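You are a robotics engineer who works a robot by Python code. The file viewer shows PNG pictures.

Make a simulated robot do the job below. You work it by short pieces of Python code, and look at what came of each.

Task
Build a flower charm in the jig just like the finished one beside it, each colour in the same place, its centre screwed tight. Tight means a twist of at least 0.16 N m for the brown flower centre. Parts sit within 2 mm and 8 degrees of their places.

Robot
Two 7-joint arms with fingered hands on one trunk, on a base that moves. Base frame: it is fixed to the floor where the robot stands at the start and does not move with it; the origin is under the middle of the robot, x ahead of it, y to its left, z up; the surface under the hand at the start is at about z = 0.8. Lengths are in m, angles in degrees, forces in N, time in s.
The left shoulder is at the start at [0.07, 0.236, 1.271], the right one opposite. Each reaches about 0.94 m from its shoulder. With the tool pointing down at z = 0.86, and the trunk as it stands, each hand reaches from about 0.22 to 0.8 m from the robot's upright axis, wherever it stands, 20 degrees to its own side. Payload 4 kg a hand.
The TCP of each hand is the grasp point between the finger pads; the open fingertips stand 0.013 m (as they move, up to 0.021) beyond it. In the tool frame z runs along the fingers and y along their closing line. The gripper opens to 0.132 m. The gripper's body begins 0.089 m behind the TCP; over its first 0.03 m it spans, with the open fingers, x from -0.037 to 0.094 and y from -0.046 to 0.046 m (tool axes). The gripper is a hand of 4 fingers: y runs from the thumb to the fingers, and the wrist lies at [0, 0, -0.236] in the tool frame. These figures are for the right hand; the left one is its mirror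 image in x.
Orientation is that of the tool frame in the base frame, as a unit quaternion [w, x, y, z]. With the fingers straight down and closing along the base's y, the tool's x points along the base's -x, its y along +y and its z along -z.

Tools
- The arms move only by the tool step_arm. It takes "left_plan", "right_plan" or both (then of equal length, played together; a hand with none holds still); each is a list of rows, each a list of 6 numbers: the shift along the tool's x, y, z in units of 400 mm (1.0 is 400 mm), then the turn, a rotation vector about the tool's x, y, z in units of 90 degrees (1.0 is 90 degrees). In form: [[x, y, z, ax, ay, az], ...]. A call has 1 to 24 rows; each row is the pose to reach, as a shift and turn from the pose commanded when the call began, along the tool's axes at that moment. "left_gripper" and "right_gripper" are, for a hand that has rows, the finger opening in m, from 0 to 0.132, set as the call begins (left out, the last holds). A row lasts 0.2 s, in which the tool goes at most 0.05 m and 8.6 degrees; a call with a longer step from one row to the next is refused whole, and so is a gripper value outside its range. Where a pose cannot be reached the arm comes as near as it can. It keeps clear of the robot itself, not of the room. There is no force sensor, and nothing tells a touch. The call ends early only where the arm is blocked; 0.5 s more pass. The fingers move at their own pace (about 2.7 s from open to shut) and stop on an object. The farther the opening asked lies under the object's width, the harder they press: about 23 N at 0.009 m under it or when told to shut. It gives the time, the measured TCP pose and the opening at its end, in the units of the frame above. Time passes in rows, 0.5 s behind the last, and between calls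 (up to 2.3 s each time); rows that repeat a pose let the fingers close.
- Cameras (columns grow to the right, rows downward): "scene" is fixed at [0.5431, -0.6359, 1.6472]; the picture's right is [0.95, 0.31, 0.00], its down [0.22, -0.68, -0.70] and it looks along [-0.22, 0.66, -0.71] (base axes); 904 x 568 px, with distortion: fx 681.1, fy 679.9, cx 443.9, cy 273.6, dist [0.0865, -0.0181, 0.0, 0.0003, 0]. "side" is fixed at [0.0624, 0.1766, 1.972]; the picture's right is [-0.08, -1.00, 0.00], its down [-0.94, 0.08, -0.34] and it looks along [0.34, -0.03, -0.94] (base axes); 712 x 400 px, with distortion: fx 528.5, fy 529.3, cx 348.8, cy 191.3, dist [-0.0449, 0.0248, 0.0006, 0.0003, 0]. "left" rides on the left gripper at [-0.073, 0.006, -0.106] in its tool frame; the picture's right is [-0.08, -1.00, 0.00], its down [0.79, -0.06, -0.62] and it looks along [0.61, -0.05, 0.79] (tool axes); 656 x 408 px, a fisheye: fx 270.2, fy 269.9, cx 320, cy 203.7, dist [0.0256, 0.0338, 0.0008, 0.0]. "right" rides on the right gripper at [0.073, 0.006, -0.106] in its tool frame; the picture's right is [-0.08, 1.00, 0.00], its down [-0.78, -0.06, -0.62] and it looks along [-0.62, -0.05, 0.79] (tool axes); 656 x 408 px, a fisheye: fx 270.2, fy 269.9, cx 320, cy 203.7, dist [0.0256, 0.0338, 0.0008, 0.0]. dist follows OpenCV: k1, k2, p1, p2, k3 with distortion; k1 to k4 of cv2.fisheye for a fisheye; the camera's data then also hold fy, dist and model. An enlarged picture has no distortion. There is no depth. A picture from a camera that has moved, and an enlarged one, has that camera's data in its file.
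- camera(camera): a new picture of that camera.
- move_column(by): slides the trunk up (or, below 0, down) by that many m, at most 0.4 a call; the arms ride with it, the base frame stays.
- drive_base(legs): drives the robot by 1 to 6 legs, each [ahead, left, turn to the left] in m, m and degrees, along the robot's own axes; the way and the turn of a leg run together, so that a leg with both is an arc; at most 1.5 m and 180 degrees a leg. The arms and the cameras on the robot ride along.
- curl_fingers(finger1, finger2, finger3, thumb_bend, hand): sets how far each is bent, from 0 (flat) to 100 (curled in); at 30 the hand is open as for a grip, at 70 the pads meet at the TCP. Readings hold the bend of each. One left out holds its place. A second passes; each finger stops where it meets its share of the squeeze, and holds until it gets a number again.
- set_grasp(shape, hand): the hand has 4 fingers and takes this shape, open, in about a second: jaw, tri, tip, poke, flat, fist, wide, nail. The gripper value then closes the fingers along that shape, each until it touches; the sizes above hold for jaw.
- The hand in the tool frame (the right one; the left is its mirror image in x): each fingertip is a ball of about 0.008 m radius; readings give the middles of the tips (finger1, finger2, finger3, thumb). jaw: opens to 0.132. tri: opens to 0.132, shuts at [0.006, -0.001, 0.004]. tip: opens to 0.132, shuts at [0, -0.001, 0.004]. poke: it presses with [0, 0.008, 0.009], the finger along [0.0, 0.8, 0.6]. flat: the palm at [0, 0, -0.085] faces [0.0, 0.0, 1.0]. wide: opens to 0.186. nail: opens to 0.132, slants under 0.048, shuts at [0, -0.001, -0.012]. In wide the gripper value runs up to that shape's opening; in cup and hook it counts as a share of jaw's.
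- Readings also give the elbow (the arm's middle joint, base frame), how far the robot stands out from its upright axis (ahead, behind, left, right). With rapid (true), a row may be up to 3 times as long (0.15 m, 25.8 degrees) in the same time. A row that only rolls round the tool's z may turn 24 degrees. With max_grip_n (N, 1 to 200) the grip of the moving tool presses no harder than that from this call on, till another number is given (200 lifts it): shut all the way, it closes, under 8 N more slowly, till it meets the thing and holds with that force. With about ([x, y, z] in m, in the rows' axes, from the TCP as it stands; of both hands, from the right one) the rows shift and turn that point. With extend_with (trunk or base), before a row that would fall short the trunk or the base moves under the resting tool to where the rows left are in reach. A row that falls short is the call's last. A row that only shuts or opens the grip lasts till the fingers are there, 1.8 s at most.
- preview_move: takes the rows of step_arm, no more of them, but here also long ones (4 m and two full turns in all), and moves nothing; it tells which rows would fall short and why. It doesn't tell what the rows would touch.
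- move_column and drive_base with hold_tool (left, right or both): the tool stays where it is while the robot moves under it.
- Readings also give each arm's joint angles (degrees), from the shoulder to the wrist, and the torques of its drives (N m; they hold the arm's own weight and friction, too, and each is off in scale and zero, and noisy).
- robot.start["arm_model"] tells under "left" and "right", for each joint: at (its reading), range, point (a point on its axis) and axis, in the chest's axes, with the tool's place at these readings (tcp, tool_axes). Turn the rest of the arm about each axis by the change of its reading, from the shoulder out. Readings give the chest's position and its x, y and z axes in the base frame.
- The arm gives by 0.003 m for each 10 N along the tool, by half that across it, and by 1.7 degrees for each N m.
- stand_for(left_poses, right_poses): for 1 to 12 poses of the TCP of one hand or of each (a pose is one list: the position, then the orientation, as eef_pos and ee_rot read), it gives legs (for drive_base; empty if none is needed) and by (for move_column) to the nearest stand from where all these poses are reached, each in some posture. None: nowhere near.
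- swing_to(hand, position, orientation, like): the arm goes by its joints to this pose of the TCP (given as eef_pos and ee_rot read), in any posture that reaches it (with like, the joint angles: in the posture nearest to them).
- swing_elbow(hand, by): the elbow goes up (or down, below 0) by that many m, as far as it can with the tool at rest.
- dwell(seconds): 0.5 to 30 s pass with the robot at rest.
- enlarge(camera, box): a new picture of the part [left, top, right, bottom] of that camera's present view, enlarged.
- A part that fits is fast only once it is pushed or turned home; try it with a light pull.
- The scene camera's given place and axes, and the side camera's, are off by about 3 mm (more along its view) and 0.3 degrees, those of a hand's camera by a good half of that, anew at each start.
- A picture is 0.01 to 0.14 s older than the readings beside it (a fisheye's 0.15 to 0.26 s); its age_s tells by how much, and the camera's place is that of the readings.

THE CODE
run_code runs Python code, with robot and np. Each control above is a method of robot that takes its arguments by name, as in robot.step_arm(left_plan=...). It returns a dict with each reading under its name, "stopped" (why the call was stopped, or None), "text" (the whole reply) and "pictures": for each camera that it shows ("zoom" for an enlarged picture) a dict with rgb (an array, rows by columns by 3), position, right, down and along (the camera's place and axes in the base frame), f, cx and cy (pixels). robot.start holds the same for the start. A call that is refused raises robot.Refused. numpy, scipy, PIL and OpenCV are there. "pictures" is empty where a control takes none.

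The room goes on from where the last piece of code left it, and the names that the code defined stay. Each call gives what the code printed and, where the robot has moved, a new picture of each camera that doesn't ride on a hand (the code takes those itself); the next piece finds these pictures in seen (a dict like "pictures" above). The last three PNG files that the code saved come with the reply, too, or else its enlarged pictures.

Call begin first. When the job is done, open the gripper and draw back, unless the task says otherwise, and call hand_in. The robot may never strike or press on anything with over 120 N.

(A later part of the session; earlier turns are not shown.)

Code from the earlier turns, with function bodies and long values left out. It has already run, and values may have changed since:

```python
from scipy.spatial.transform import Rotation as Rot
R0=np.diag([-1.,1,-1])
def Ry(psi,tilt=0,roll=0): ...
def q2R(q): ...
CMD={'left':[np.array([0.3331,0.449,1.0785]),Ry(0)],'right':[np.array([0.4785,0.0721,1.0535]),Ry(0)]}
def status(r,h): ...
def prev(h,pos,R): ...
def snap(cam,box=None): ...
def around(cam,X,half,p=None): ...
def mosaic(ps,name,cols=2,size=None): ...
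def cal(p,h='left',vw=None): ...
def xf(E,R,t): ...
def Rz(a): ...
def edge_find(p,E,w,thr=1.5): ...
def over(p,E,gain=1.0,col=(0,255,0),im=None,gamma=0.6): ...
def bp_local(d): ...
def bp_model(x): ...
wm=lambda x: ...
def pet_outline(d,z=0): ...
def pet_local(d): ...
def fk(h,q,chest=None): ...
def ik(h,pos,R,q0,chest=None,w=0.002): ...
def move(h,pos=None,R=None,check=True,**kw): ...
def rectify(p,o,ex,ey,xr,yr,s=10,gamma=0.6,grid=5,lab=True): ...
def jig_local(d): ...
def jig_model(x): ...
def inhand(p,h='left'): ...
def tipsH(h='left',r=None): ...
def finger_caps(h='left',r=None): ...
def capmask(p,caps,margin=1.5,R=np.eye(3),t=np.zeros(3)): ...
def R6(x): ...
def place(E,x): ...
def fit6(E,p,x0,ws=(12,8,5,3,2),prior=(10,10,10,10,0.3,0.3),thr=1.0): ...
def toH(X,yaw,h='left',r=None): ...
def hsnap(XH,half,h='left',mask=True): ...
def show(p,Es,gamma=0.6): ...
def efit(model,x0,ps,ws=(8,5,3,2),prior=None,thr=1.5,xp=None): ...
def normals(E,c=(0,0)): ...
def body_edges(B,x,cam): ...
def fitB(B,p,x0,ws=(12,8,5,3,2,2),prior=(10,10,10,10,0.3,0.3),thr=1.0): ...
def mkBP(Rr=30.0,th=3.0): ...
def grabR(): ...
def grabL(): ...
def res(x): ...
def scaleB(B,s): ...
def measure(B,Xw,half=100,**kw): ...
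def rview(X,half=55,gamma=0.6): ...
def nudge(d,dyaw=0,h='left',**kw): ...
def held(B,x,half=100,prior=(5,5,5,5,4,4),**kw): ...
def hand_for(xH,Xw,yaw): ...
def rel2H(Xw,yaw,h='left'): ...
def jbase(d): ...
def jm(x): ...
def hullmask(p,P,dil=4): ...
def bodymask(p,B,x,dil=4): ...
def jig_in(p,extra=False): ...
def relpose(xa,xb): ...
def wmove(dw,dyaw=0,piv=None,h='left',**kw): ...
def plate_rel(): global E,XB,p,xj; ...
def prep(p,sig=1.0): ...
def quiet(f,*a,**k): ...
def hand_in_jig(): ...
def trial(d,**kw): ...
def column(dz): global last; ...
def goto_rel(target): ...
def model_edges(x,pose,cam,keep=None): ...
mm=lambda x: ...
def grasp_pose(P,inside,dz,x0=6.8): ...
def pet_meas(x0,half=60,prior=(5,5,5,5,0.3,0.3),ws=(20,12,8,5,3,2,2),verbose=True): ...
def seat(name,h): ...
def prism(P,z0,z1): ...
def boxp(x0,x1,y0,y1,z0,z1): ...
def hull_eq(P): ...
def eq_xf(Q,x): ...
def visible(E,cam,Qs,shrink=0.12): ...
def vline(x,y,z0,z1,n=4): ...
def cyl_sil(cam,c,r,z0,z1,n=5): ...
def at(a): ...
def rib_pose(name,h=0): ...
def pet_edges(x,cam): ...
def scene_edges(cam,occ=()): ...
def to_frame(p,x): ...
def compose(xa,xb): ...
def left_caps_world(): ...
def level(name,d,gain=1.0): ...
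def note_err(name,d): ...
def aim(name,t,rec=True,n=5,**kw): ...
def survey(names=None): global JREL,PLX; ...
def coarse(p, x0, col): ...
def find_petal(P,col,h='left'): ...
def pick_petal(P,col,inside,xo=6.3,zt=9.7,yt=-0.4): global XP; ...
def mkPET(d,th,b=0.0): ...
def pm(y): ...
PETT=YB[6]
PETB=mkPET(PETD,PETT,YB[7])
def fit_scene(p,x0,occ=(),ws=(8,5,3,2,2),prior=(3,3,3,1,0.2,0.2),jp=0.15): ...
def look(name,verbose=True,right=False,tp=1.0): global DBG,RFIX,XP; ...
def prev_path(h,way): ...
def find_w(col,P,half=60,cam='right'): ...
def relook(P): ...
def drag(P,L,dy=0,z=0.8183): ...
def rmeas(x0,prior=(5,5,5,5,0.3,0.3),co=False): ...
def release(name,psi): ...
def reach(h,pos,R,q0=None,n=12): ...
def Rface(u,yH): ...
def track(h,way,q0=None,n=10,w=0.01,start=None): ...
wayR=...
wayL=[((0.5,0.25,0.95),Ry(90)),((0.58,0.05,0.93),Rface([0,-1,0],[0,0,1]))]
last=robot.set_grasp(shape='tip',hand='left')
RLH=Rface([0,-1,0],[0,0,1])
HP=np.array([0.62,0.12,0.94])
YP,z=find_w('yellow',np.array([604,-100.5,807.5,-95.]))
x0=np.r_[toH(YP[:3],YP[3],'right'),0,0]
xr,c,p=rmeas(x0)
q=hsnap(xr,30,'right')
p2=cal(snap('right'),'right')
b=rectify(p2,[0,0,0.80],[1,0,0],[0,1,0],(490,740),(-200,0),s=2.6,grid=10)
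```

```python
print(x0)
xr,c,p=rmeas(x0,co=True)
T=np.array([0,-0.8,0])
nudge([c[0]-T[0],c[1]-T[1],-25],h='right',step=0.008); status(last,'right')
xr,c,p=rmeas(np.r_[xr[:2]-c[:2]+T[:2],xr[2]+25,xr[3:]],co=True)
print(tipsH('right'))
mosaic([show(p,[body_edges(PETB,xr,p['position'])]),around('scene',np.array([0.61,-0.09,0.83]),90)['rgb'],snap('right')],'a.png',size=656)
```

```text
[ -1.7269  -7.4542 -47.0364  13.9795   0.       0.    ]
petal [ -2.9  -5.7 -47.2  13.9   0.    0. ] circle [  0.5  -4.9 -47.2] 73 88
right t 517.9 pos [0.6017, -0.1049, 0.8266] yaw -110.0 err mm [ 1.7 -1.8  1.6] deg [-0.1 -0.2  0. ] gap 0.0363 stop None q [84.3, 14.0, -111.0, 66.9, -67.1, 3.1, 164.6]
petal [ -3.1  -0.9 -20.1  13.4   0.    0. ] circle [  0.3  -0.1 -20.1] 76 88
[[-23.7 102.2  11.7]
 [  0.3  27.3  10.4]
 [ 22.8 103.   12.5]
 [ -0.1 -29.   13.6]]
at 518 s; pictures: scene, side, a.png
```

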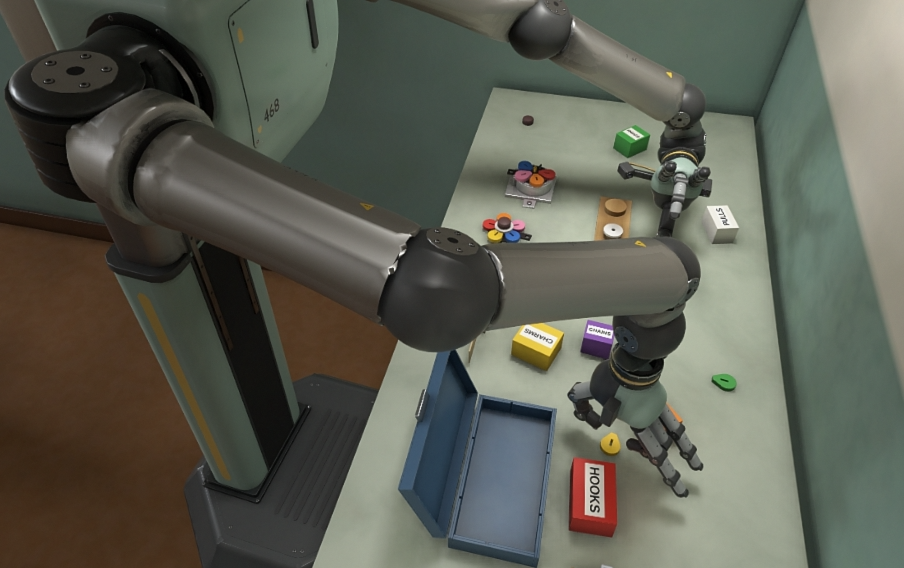

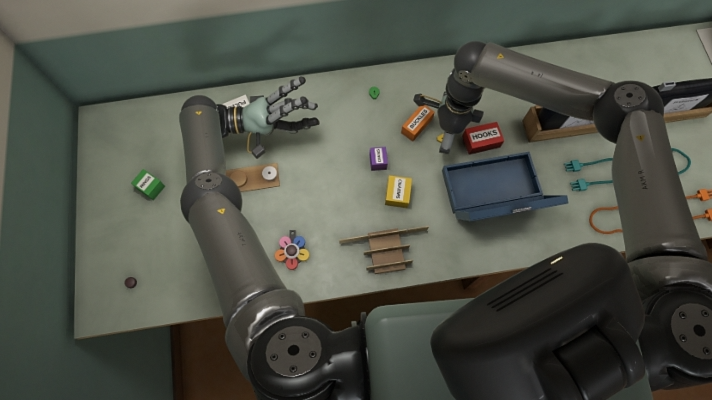

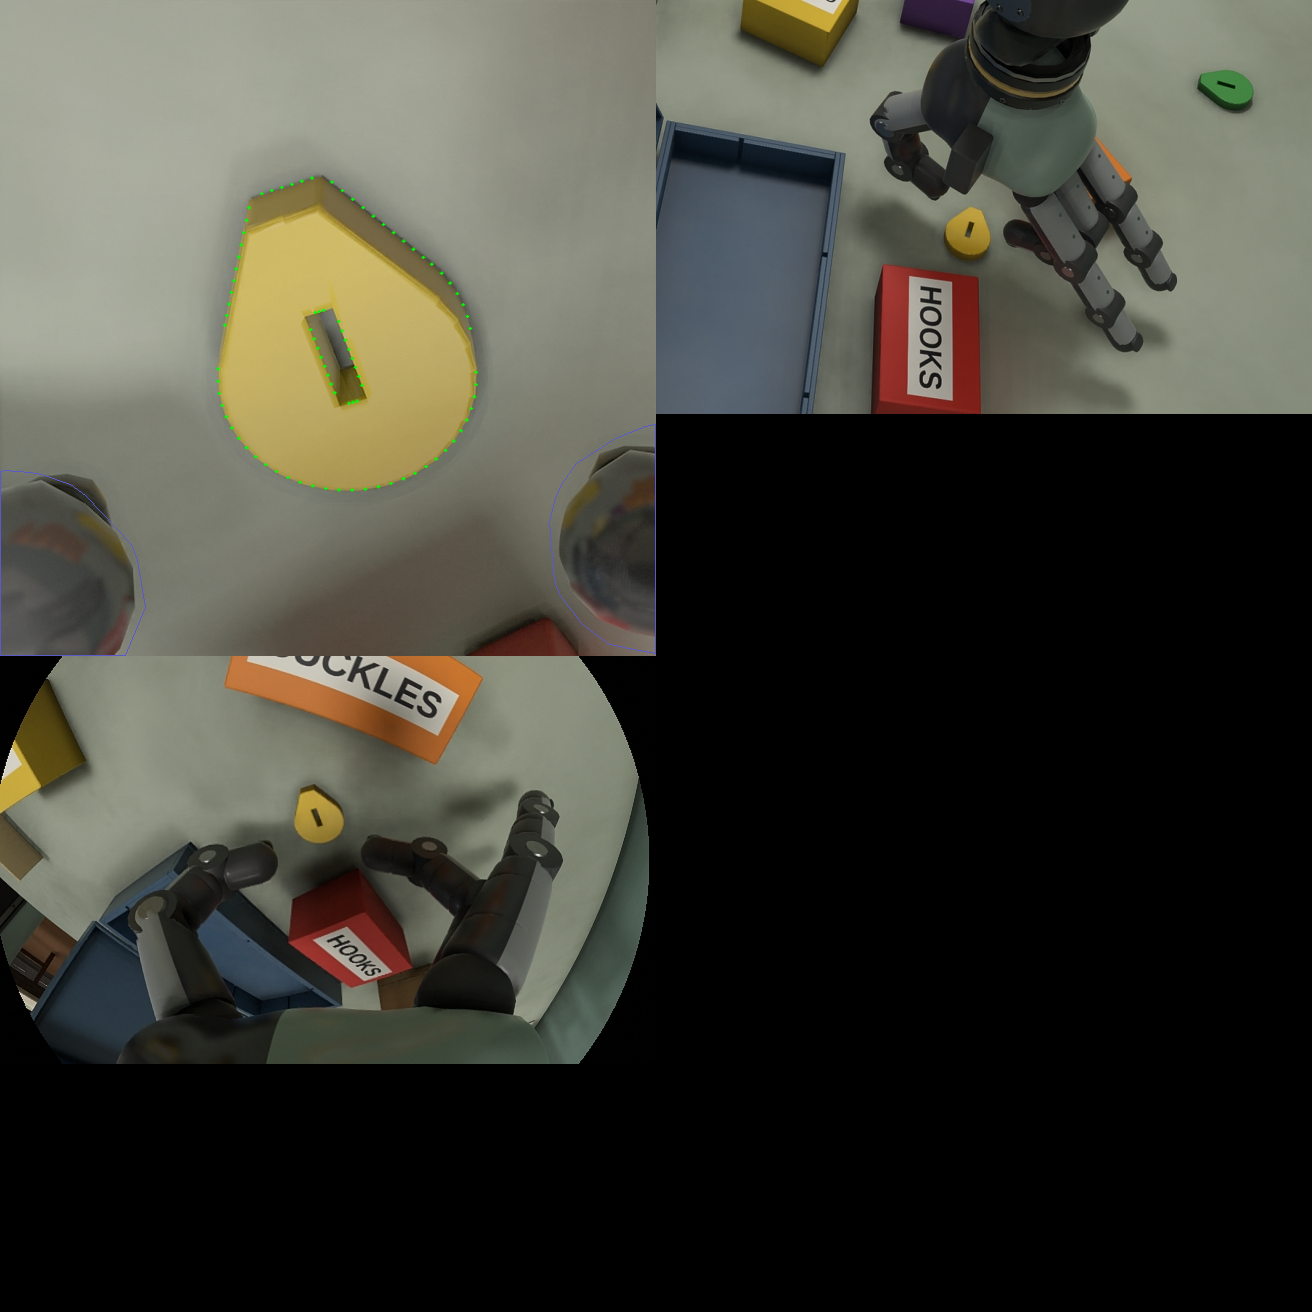

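```python
def rstep_(dz,g=0.7):
    global xr,c,p
    e=(c[:2]-T[:2])*g
    nudge([e[0],e[1],-dz],h='right',step=0.005)
    xr,c,p=rmeas(np.r_[xr[:2]-e,xr[2]+dz,xr[3:]],co=True)
    print(' cmd z %.1f meas %.1f'%(CMD['right'][0][2]*1000,last['right_eef_pos'][2]*1000),np.round(tipsH('right')[[1,3]],1).tolist(),last['right_joint torques'])
rstep_(15); rstep_(10); rstep_(9.0-xr[2]); rstep_(1.5); rstep_(1.2)
mosaic([show(p,[body_edges(PETB,xr,p['position'])]),around('scene',np.array([0.60,-0.10,0.81]),60)['rgb']],'a.png',size=656)
```

```text
petal [-4.3 -1.3 -5.8 13.4  0.1  0. ] circle [-0.9 -0.5 -5.8] 72 88
 cmd z 810.0 meas 813.3 [[0.3, 27.3, 10.4], [-0.1, -29.0, 13.6]] [18.84, 0.66, 12.06, -3.02, -0.05, -0.17, 0.24]
petal [-4.2 -0.3  3.5 13.4  0.  -0. ] circle [-0.8  0.5  3.5] 73 88
 cmd z 800.0 meas 802.9 [[0.3, 27.3, 10.4], [-0.1, -29.0, 13.6]] [19.0, 0.25, 11.97, -2.98, -0.02, -0.14, 0.22]
petal [-3.8 -2.1  9.2 13.2 -0.  -0.1] circle [-0.4 -1.3  9.2] 70 88
 cmd z 794.5 meas 797.8 [[0.4, 25.5, 11.0], [-0.1, -29.0, 13.6]] [18.77, 0.64, 11.72, -2.81, 0.01, -0.17, 0.22]
petal [-3.8 -1.8  9.8 13.2 -0.1 -0.1] circle [-0.3 -1.   9.8] 72 88
 cmd z 793.0 meas 797.4 [[-0.3, 27.3, 10.9], [-0.1, -29.0, 13.6]] [17.53, 0.46, 10.73, -2.44, 0.05, 0.01, 0.23]
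petal [-3.6 -2.   9.4 13.3 -0.1 -0.1] circle [-0.2 -1.2  9.5] 67 88
 cmd z 791.8 meas 797.6 [[-0.2, 25.5, 11.2], [0.9, -27.9, 12.2]] [17.07, -0.06, 10.84, -2.68, 0.33, -0.04, 0.22]
at 524 s; pictures: scene, side, a.png
```

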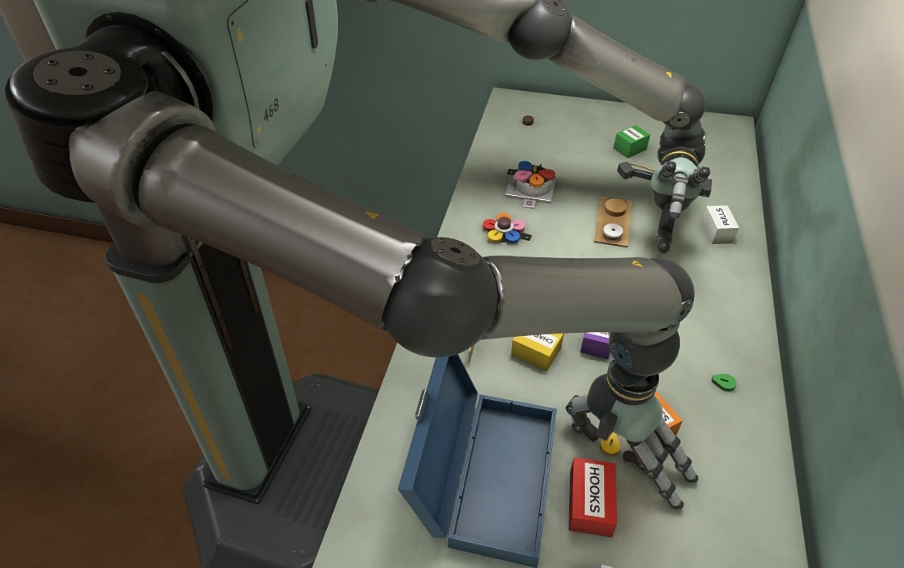

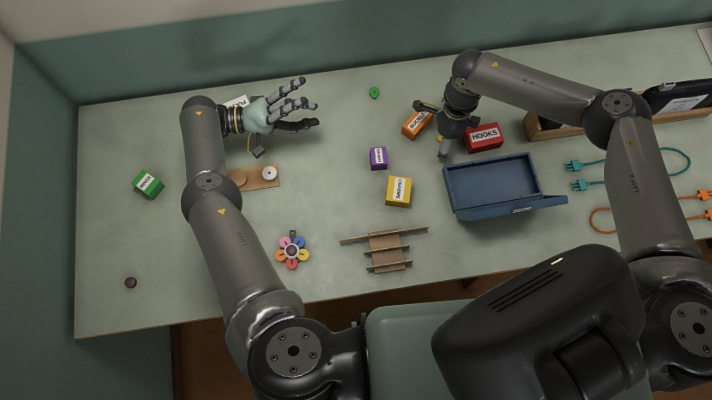

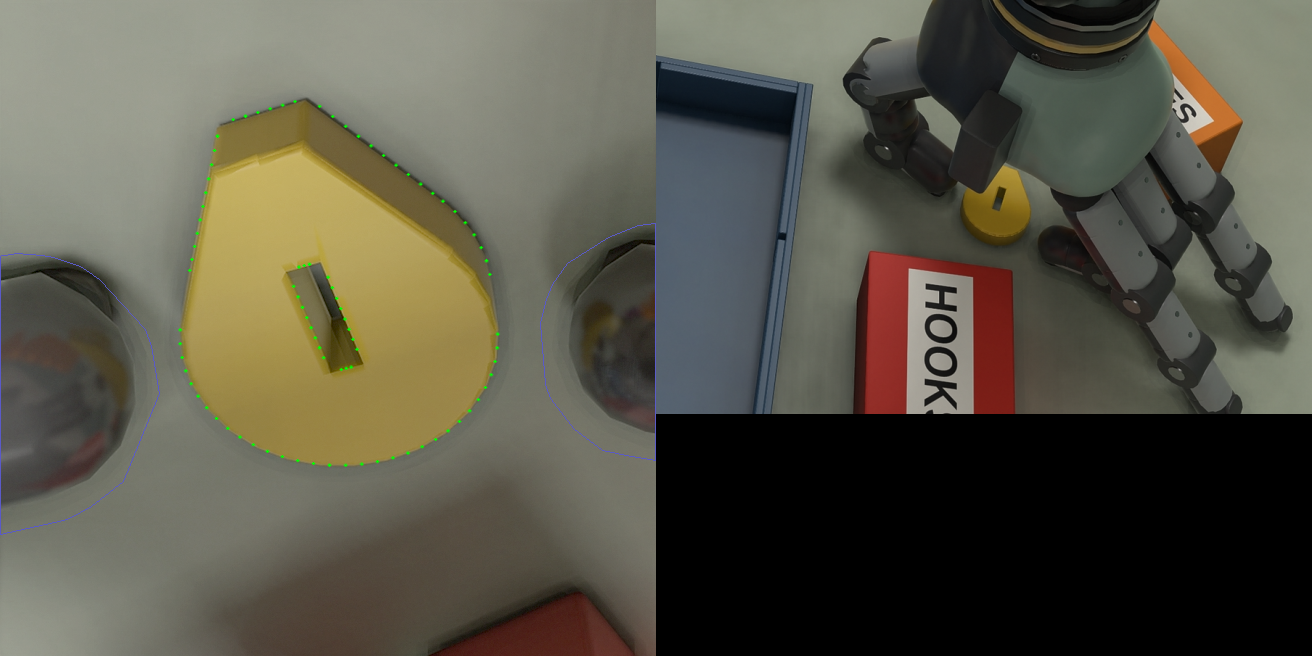

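```python
move('right',grip=0.0,max_grip_n=5,hold=12,verbose=False)
xr,c,p=rmeas(xr,prior=(5,5,5,5,4,4)); print(last['right_finger_gap'],np.round(tipsH('right'),1).tolist())
nudge([0,0,17],h='right',step=0.003,hold=4); xr,c,p=rmeas(xr,prior=(5,5,5,5,6,6)); print(last['time_s'],last['right_finger_gap'],np.round(tipsH('right'),1).tolist())
p1=p
last=robot.dwell(seconds=4); xr,c,p=rmeas(xr,prior=(5,5,5,5,6,6)); print(last['time_s'],last['right_finger_gap'],np.round(tipsH('right'),1).tolist())
mosaic([p1['rgb'],show(p,[body_edges(PETB,xr,p['position'])]),around('scene',np.array([0.60,-0.10,0.81]),45)['rgb']],'a.png',size=656)
```

```text
petal [-2.5 -3.2  9.3 14.3 -0.  -0.3] circle [ 0.9 -2.3  9.3] 64 73
0.0216 [[-22.8, 95.3, 6.7], [-0.0, 17.2, 11.5], [23.3, 94.7, 6.6], [-0.3, -23.4, 13.6]]
petal [-2.6 -3.1  9.4 14.3 -0.  -0.3] circle [ 0.8 -2.3  9.4] 72 74
528.7 0.0215 [[-23.1, 90.8, 2.3], [-0.0, 17.2, 11.5], [23.1, 85.1, -0.8], [-0.3, -23.4, 13.6]]
petal [-2.6 -3.1  9.4 14.3 -0.  -0.3] circle [ 0.8 -2.3  9.4] 72 74
532.7 0.0215 [[-23.1, 90.8, 2.3], [-0.0, 17.2, 11.5], [23.1, 85.1, -0.8], [-0.3, -23.4, 13.6]]
at 533 s; pictures: scene, side, a.png
```

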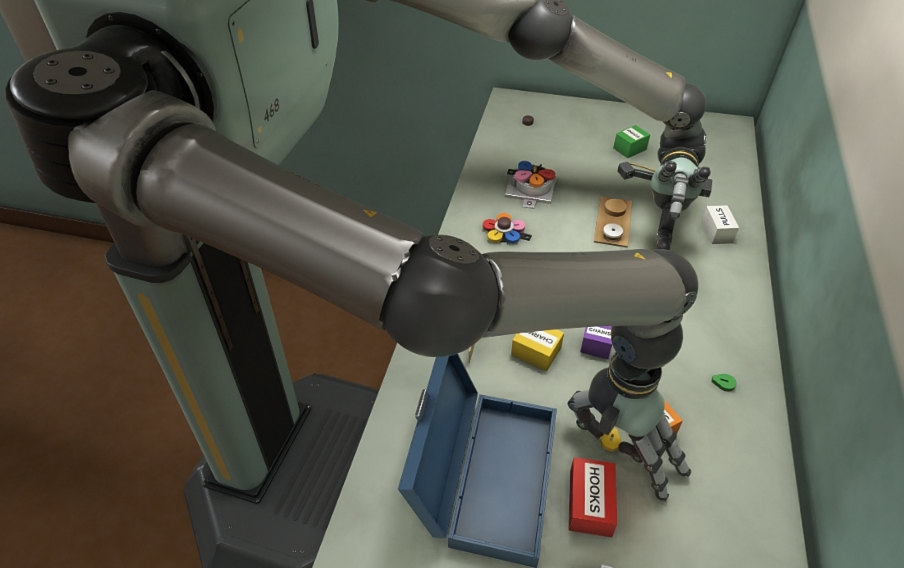

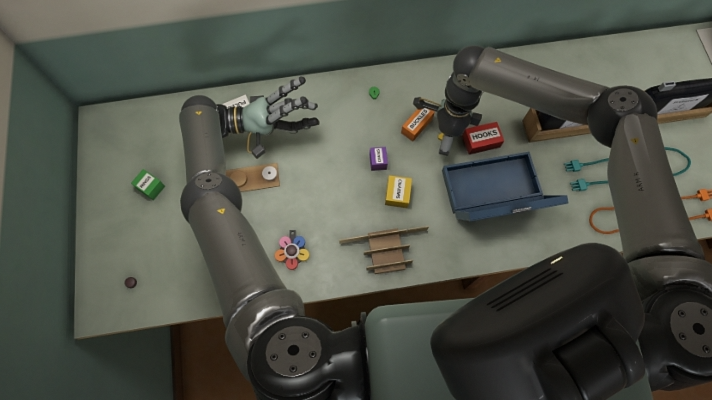

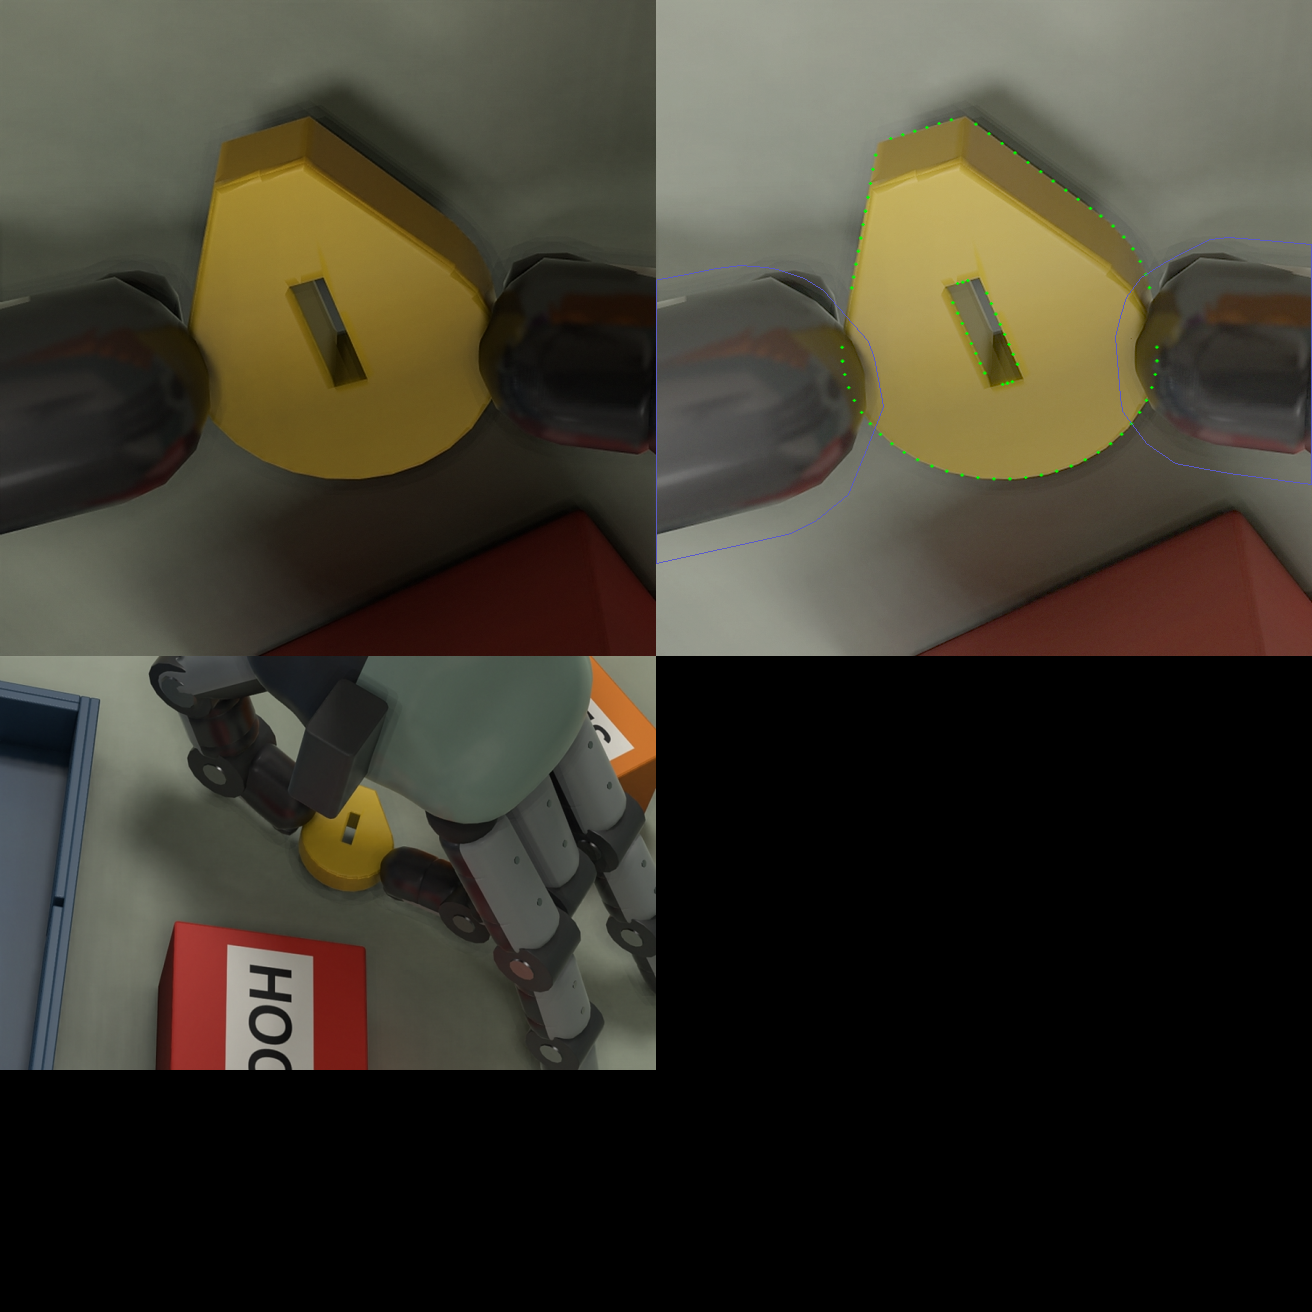

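```python
nudge([0,0,75],h='right',step=0.012,hold=0)
RRH=Rface([0,1,0],[1,0,0]); HP=np.array([0.63,0.11,0.935])
move('right',HP,RRH,step=0.025,rstep=7,hold=2); print(last['right_elbow'])
xr,c,p=rmeas(xr,prior=(5,5,5,5,6,6))
def left_target(back):
    Rr=q2R(last['right_ee_rot'])@R0; o=np.array(last['right_eef_pos'])*1000+Rr@xr[:3]; Rp=Rr@R6(xr)
    o=o+Rp@[0,0,-PETT]; Rp=Rp@np.diag([1,-1,-1.]); Rh=Rp@Rz(90)
    return (o-Rh@[0,-0.3,-1.0-back])*1e-3,Rh@R0
pos,R=left_target(25); print(pos,np.round(R,2))
move('left',pos,R,step=0.02,hold=3); print(last['left_elbow'])
pl=hsnap([0,0,-26],60)
x1,iou=coarse(pl,np.array([0,-0.3,-26,-90,0,0.]),'yellow'); xl,info=fitB(PETB,pl,x1,ws=(20,12,8,5,3,2,2),prior=(5,5,5,5,1.5,1.5)); print(iou,np.round(xl,1),info['inl'],info['n'])
mosaic([show(p,[body_edges(PETB,xr,p['position'])]),show(pl,[body_edges(PETB,xl,pl['position'])]),around('side',HP,50)['rgb'],snap('left')],'a.png',size=656)
```

```text
right t 538.9 pos [0.6287, 0.1063, 0.9383] yaw -90.1 err mm [-1.3 -3.7  3.3] deg [-0.2 -0.1 -0.2] gap 0.0217 stop None q [55.4, 16.1, -81.0, 49.5, -15.3, 55.6, 134.9]
[0.3546, -0.3026, 1.1042]
petal [-2.8 -3.5  9.2 14.1  3.  -0.7] circle [ 0.6 -2.6  9.2] 70 70
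[0.627  0.1305 0.9413] [[ 0.97 -0.24 -0.06]
 [-0.05  0.02 -1.  ]
 [ 0.25  0.97  0.  ]]
left t 540.4 pos [0.6274, 0.1307, 0.9413] yaw 162.2 err mm [ 0.4  0.2 -0. ] deg [-0.  -0.4  0. ] gap 0.0516 stop None q [63.2, 25.7, -90.3, 29.7, -44.7, 88.4, 3.5]
[0.3642, 0.359, 1.143]
0.9349192835390812 [  0.    0.2 -28.  -90.1   0.6   0.3] 75 84
at 540 s; pictures: scene, side, a.png
```

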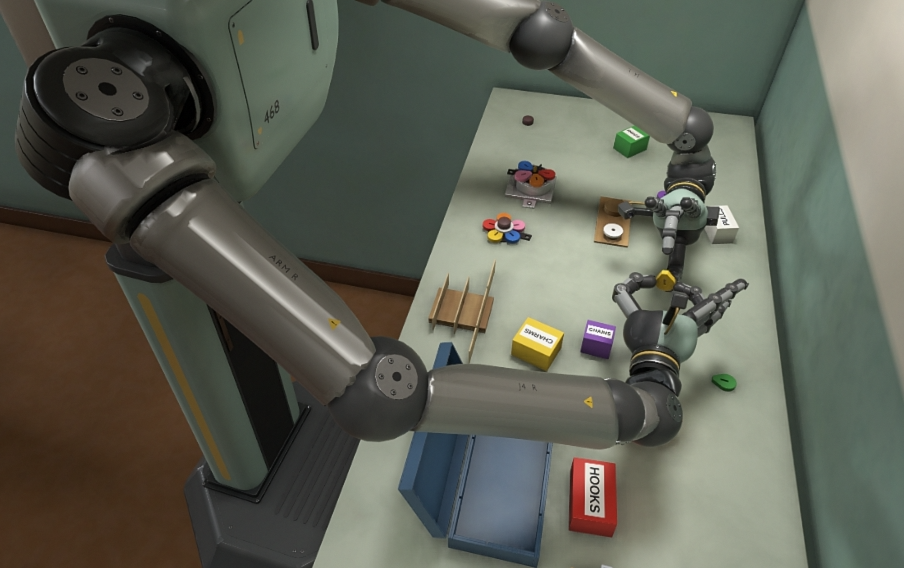

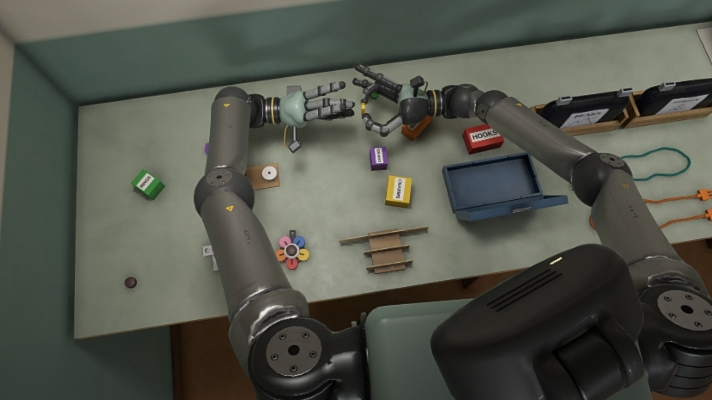

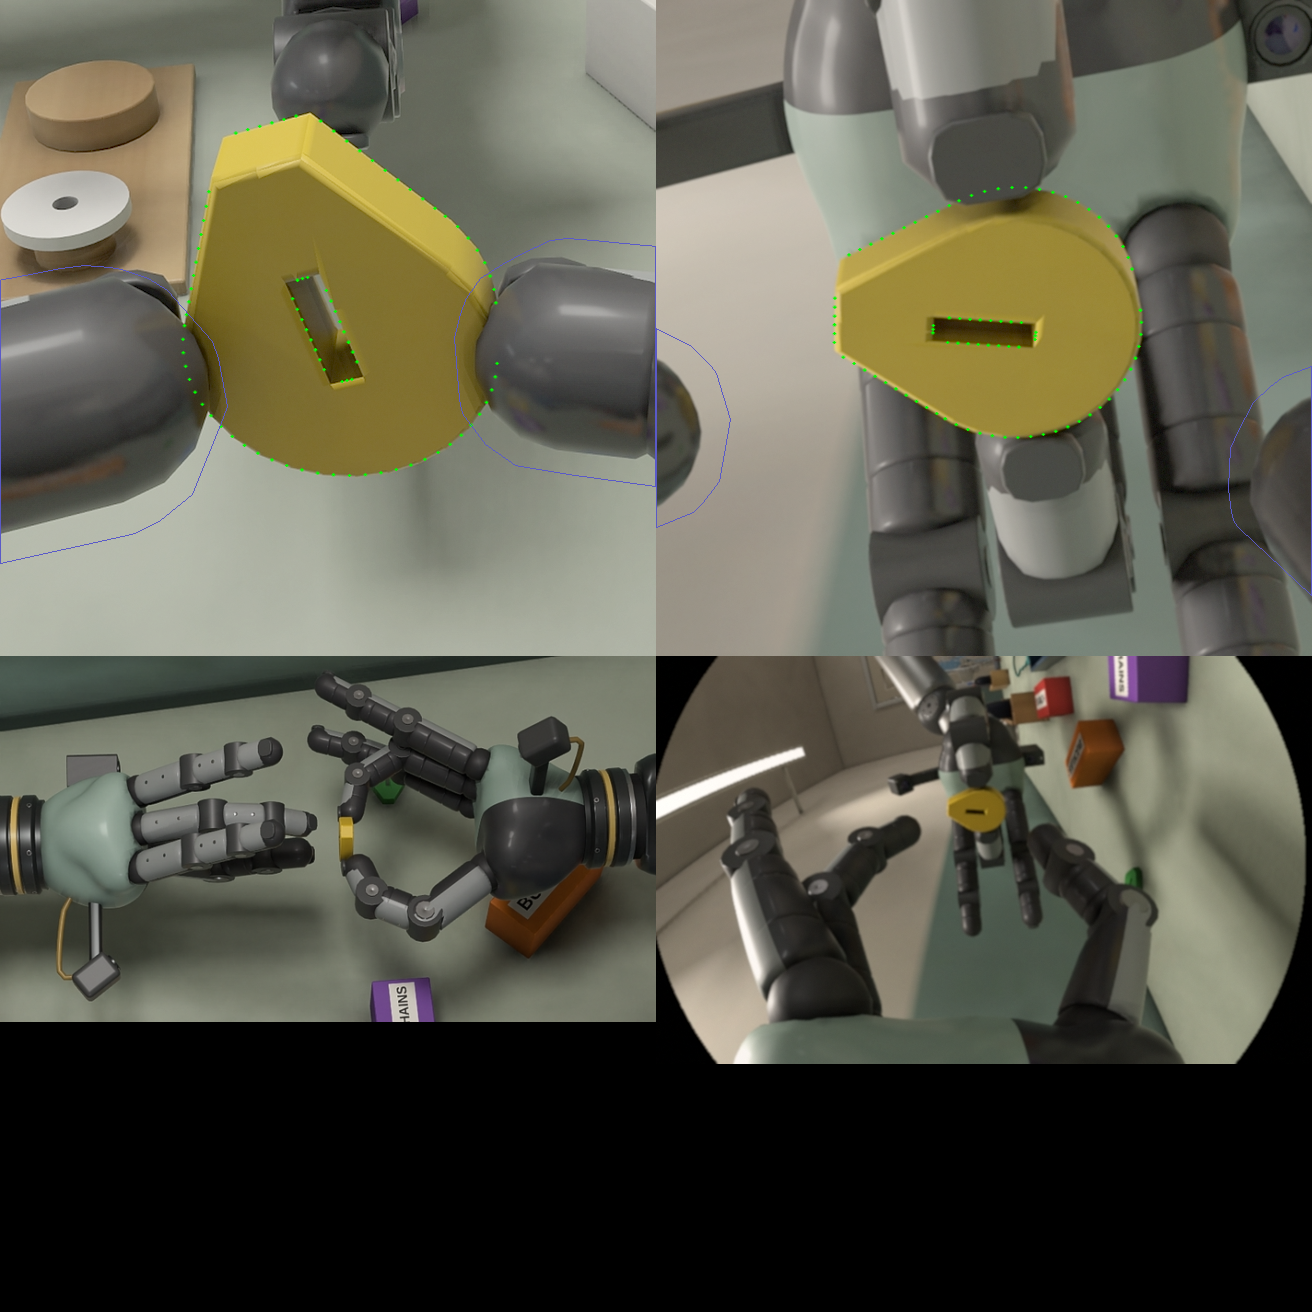

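```python
TL=np.array([0,-0.3,-1.0])
def lm(x0,prior=(5,5,5,5,1.5,1.5)):
    global xl,pl
    pl=hsnap(x0,60); xl,info=fitB(PETB,pl,np.array(x0,float),ws=(20,12,8,5,3,2,2),prior=prior); print('L petal',np.round(xl,1),info['inl'],info['n'])
nudge(xl[:3]-TL,step=0.006,grip=0.046); lm(np.r_[TL,xl[3:]])
for k in range(2):
    e=xl[:3]-TL
    if abs(e[0])<0.7 and abs(e[1])<1.5 and abs(e[2])<0.8: break
    nudge(0.7*e); lm(np.r_[TL,xl[3:]])
print(tipsH('left'))
i1=show(pl,[body_edges(PETB,xl,pl['position'])])
e=xl[:3]-TL
assert abs(e[0])<1.2 and abs(e[2])<1.3
move('left',grip=0.0,max_grip_n=5,hold=10); lm(xl,prior=(5,5,5,5,4,4)); print(tipsH('left'))
xr,c,p=rmeas(xr,prior=(5,5,5,5,6,6))
mosaic([i1,pl['rgb'],p['rgb'],around('side',HP,25)['rgb']],'a.png',size=656)
```

```text
L petal [ -0.6  -0.2   0.1 -90.    0.6   0.4] 70 81
L petal [ -0.4  -0.2  -1.3 -90.3  -1.2   0.1] 70 83
[[ 22.  101.6  11.2]
 [ -0.1  31.3  -6.1]
 [-22.6 101.9  11.8]
 [  0.1 -31.4  -2.9]]
left t 546.2 pos [0.627, 0.1056, 0.9416] yaw 162.2 err mm [ 1.2  1.3 -0.4] deg [-0.  -0.4  0. ] gap 0.0284 stop None q [62.5, 24.8, -86.1, 31.8, -50.0, 83.7, -0.4]
L petal [ -0.2   0.1   0.1 -90.8   8.8  -0.7] 55 68
[[ 23.2  82.   -2.5]
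 [  0.2  21.7  -4.9]
 [-22.9  82.9  -2.6]
 [ -0.6 -25.6  -2.9]]
petal [-2.7 -4.7  7.7 13.7 11.6  1.1] circle [ 0.7 -3.9  7.6] 61 66
at 546 s; pictures: scene, side, a.png
```

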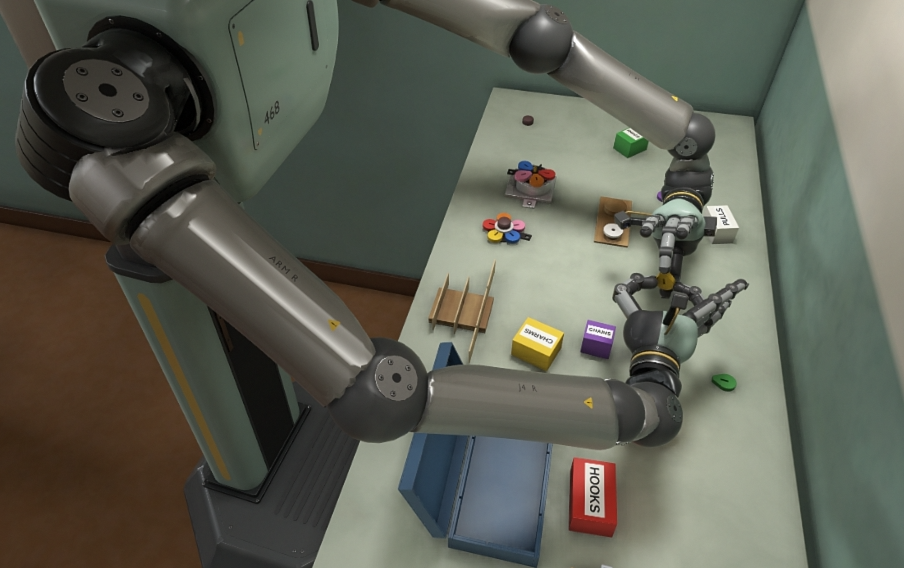

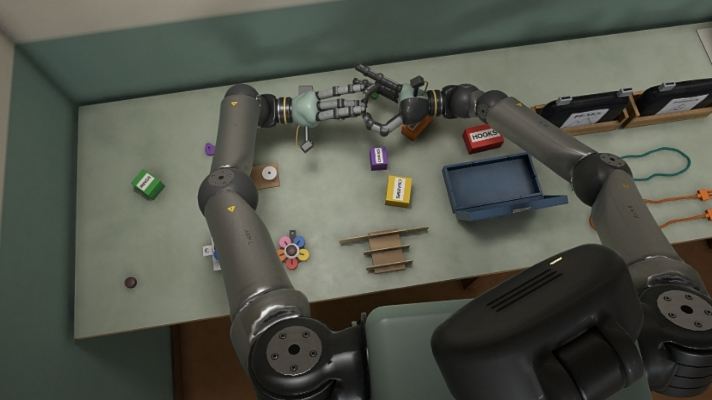

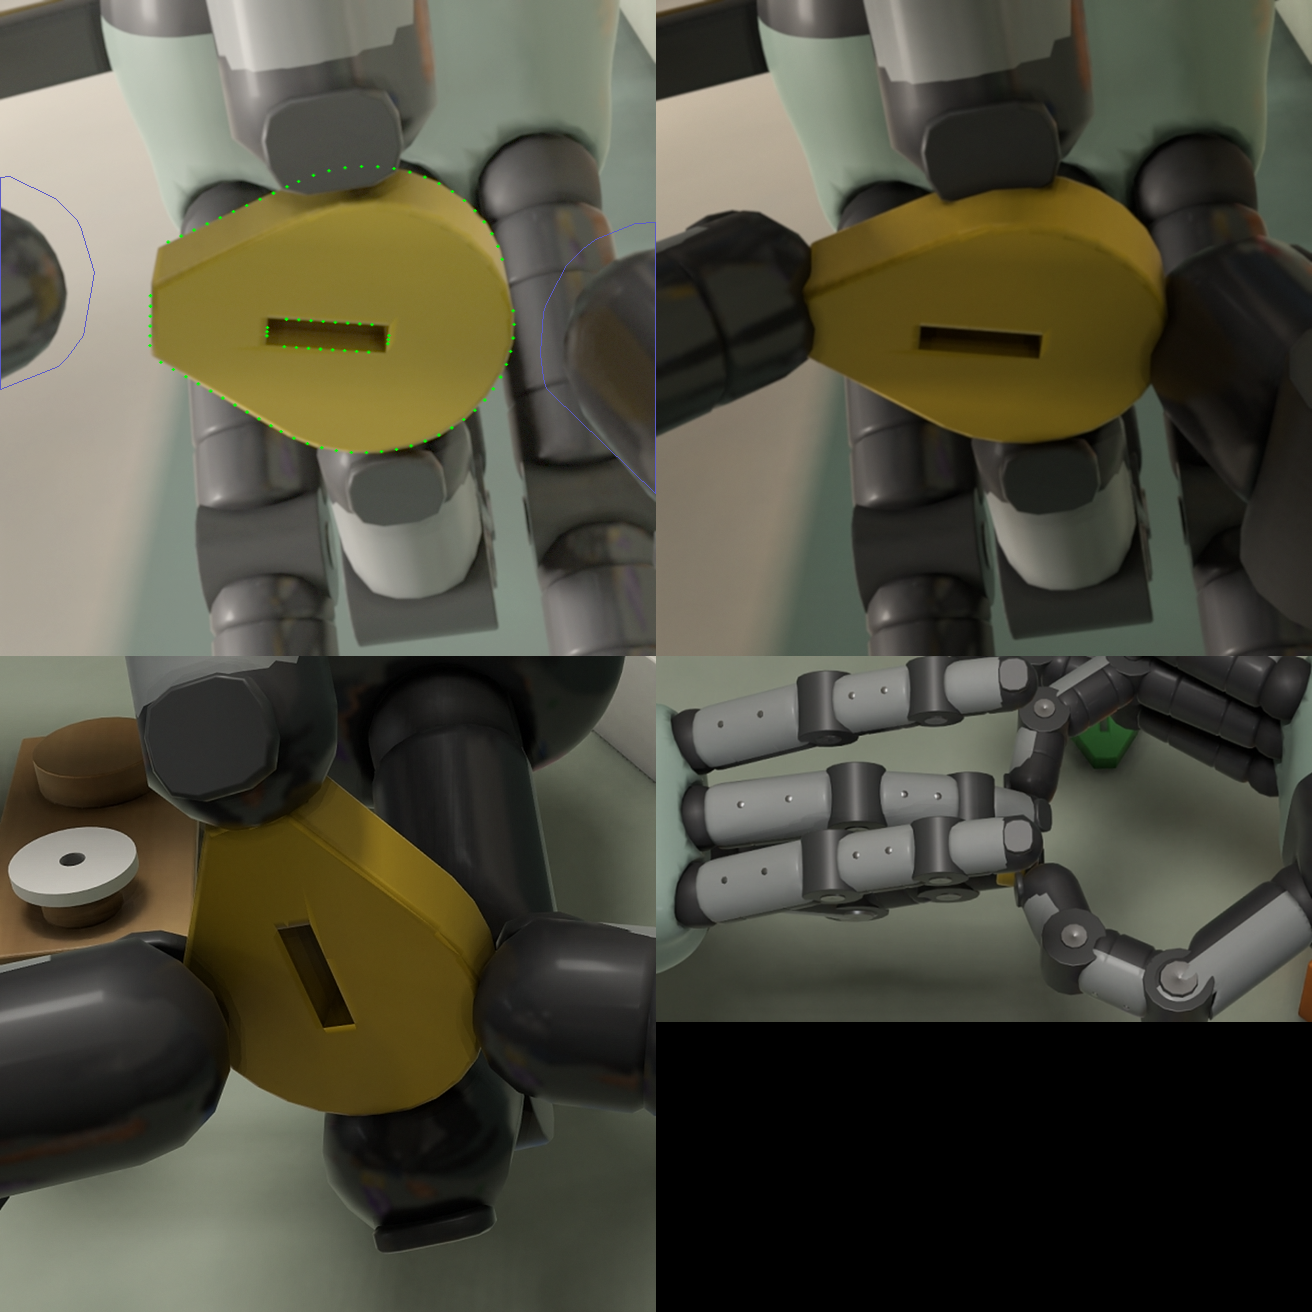

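```python
move('right',grip=0.042,hold=4)
nudge([0,0,30],h='right',step=0.01,hold=0)
lm(xl,prior=(5,5,5,5,8,4)); print(last['left_finger_gap'],tipsH('left'))
mosaic([show(pl,[body_edges(PETB,xl,pl['position'])]),snap('right')],'a.png',size=656)
```

```text
right t 548.6 pos [0.6287, 0.106, 0.9383] yaw -90.2 err mm [-1.3 -4.   3.3] deg [ 0.   0.  -0.2] gap 0.0411 stop None q [55.4, 16.2, -80.9, 49.7, -15.4, 55.5, 134.9]
L petal [ -0.2   0.2   0.  -89.6   8.   -1.7] 61 71
0.0284 [[ 23.2  82.   -2.5]
 [  0.2  21.7  -4.9]
 [-22.9  82.9  -2.6]
 [ -0.6 -25.6  -2.9]]
at 550 s; pictures: scene, side, a.png
```

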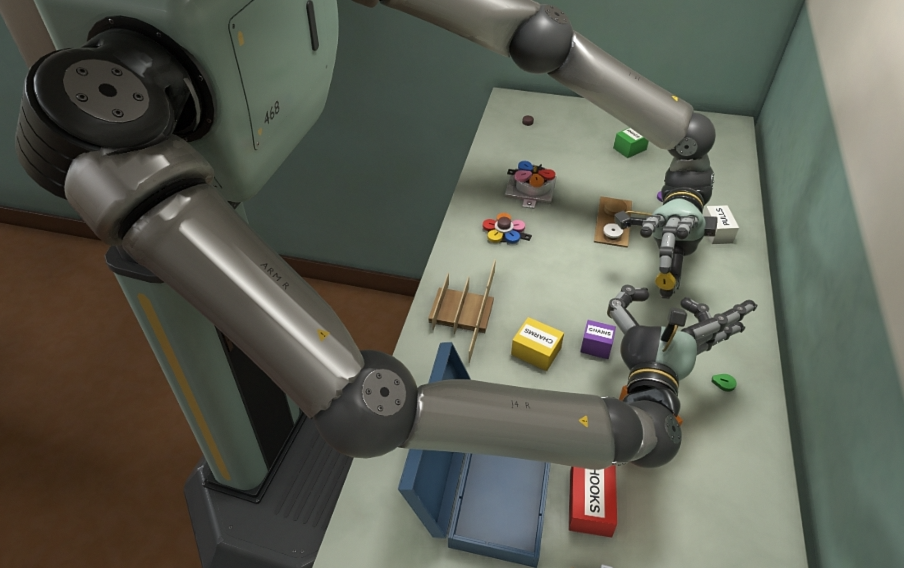

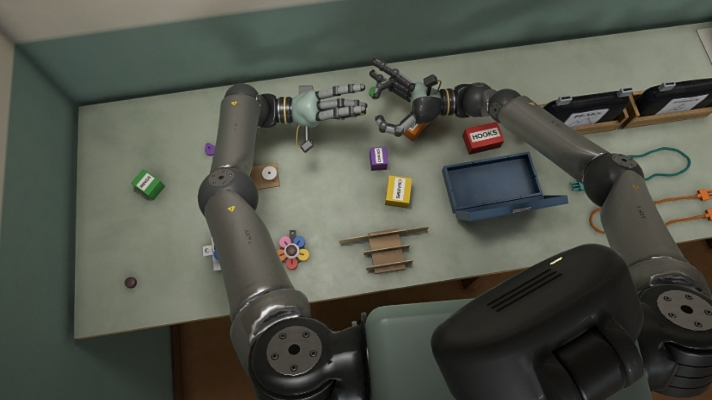

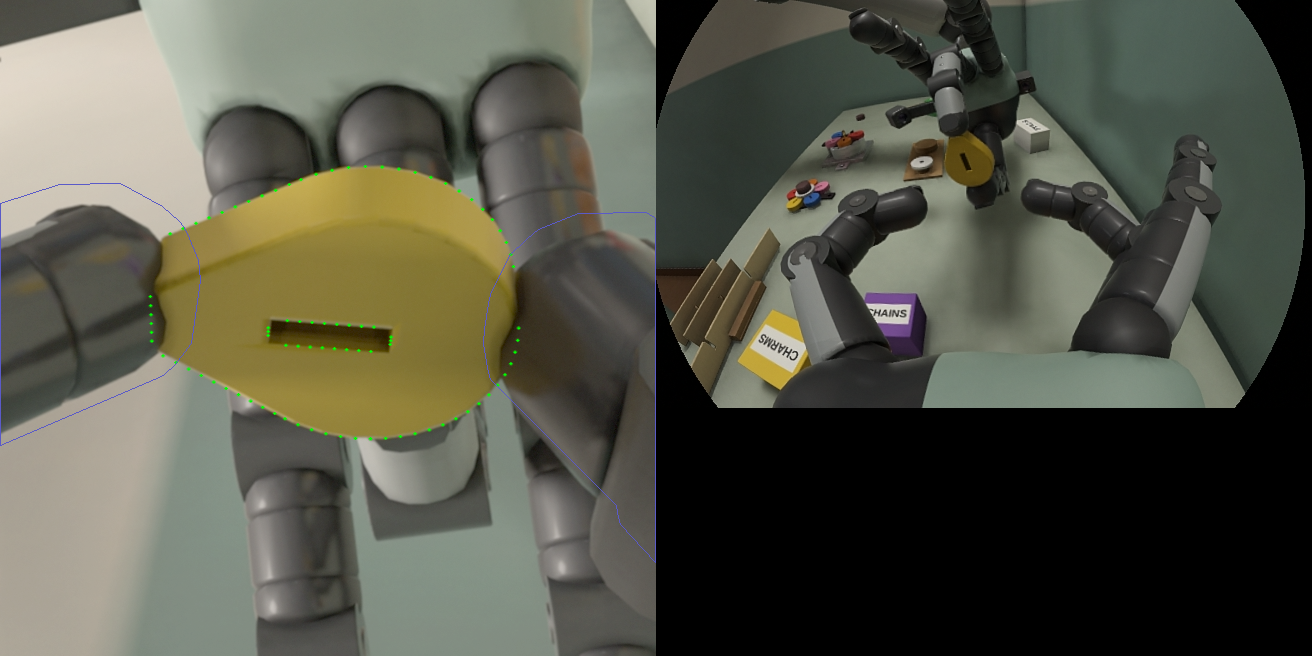

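```python
move('right',(0.60,-0.105,0.97),Ry(-100),step=0.04)
move('left',(0.62,0.19,0.87),Ry(180),step=0.025,rstep=7,hold=0); print(last['left_elbow'])
move('left',(0.62,0.19,0.825),Ry(180),step=0.012,hold=2)
lm(xl,prior=(5,5,5,5,8,4)); print(last['left_finger_gap'],tipsH('left'))
mosaic([show(pl,[body_edges(PETB,xl,pl['position'])]),snap('left'),around('scene',np.array([0.62,0.19,0.82]),60)['rgb']],'a.png',size=656)
```

```text
right t 553.2 pos [0.5995, -0.1098, 0.9739] yaw -100.0 err mm [-0.5 -4.8  3.9] deg [-0.1 -0.2  0. ] gap 0.0411 stop None q [101.6, 18.0, -110.7, 79.5, -75.0, 13.5, 161.4]
left t 557.1 pos [0.6213, 0.1916, 0.8697] yaw -179.5 err mm [ 1.3  1.6 -0.3] deg [0.1 0.  0.5] gap 0.0284 stop None q [84.4, 24.8, -101.2, 67.6, -75.5, 0.1, 43.8]
[0.3963, 0.3554, 1.2564]
left t 558.4 pos [0.6223, 0.1898, 0.8242] yaw -179.5 err mm [ 2.3 -0.2 -0.8] deg [0.1 0.  0.5] gap 0.0284 stop None q [83.1, 22.4, -107.3, 64.2, -69.1, 2.4, 43.7]
L petal [ -0.    0.9  -0.2 -89.6   8.   -3.2] 67 70
0.0284 [[ 23.2  82.   -2.5]
 [ -0.5  22.   -6.3]
 [-22.9  82.9  -2.6]
 [ -0.7 -24.2  -3.3]]
at 558 s; pictures: scene, side, a.png
```

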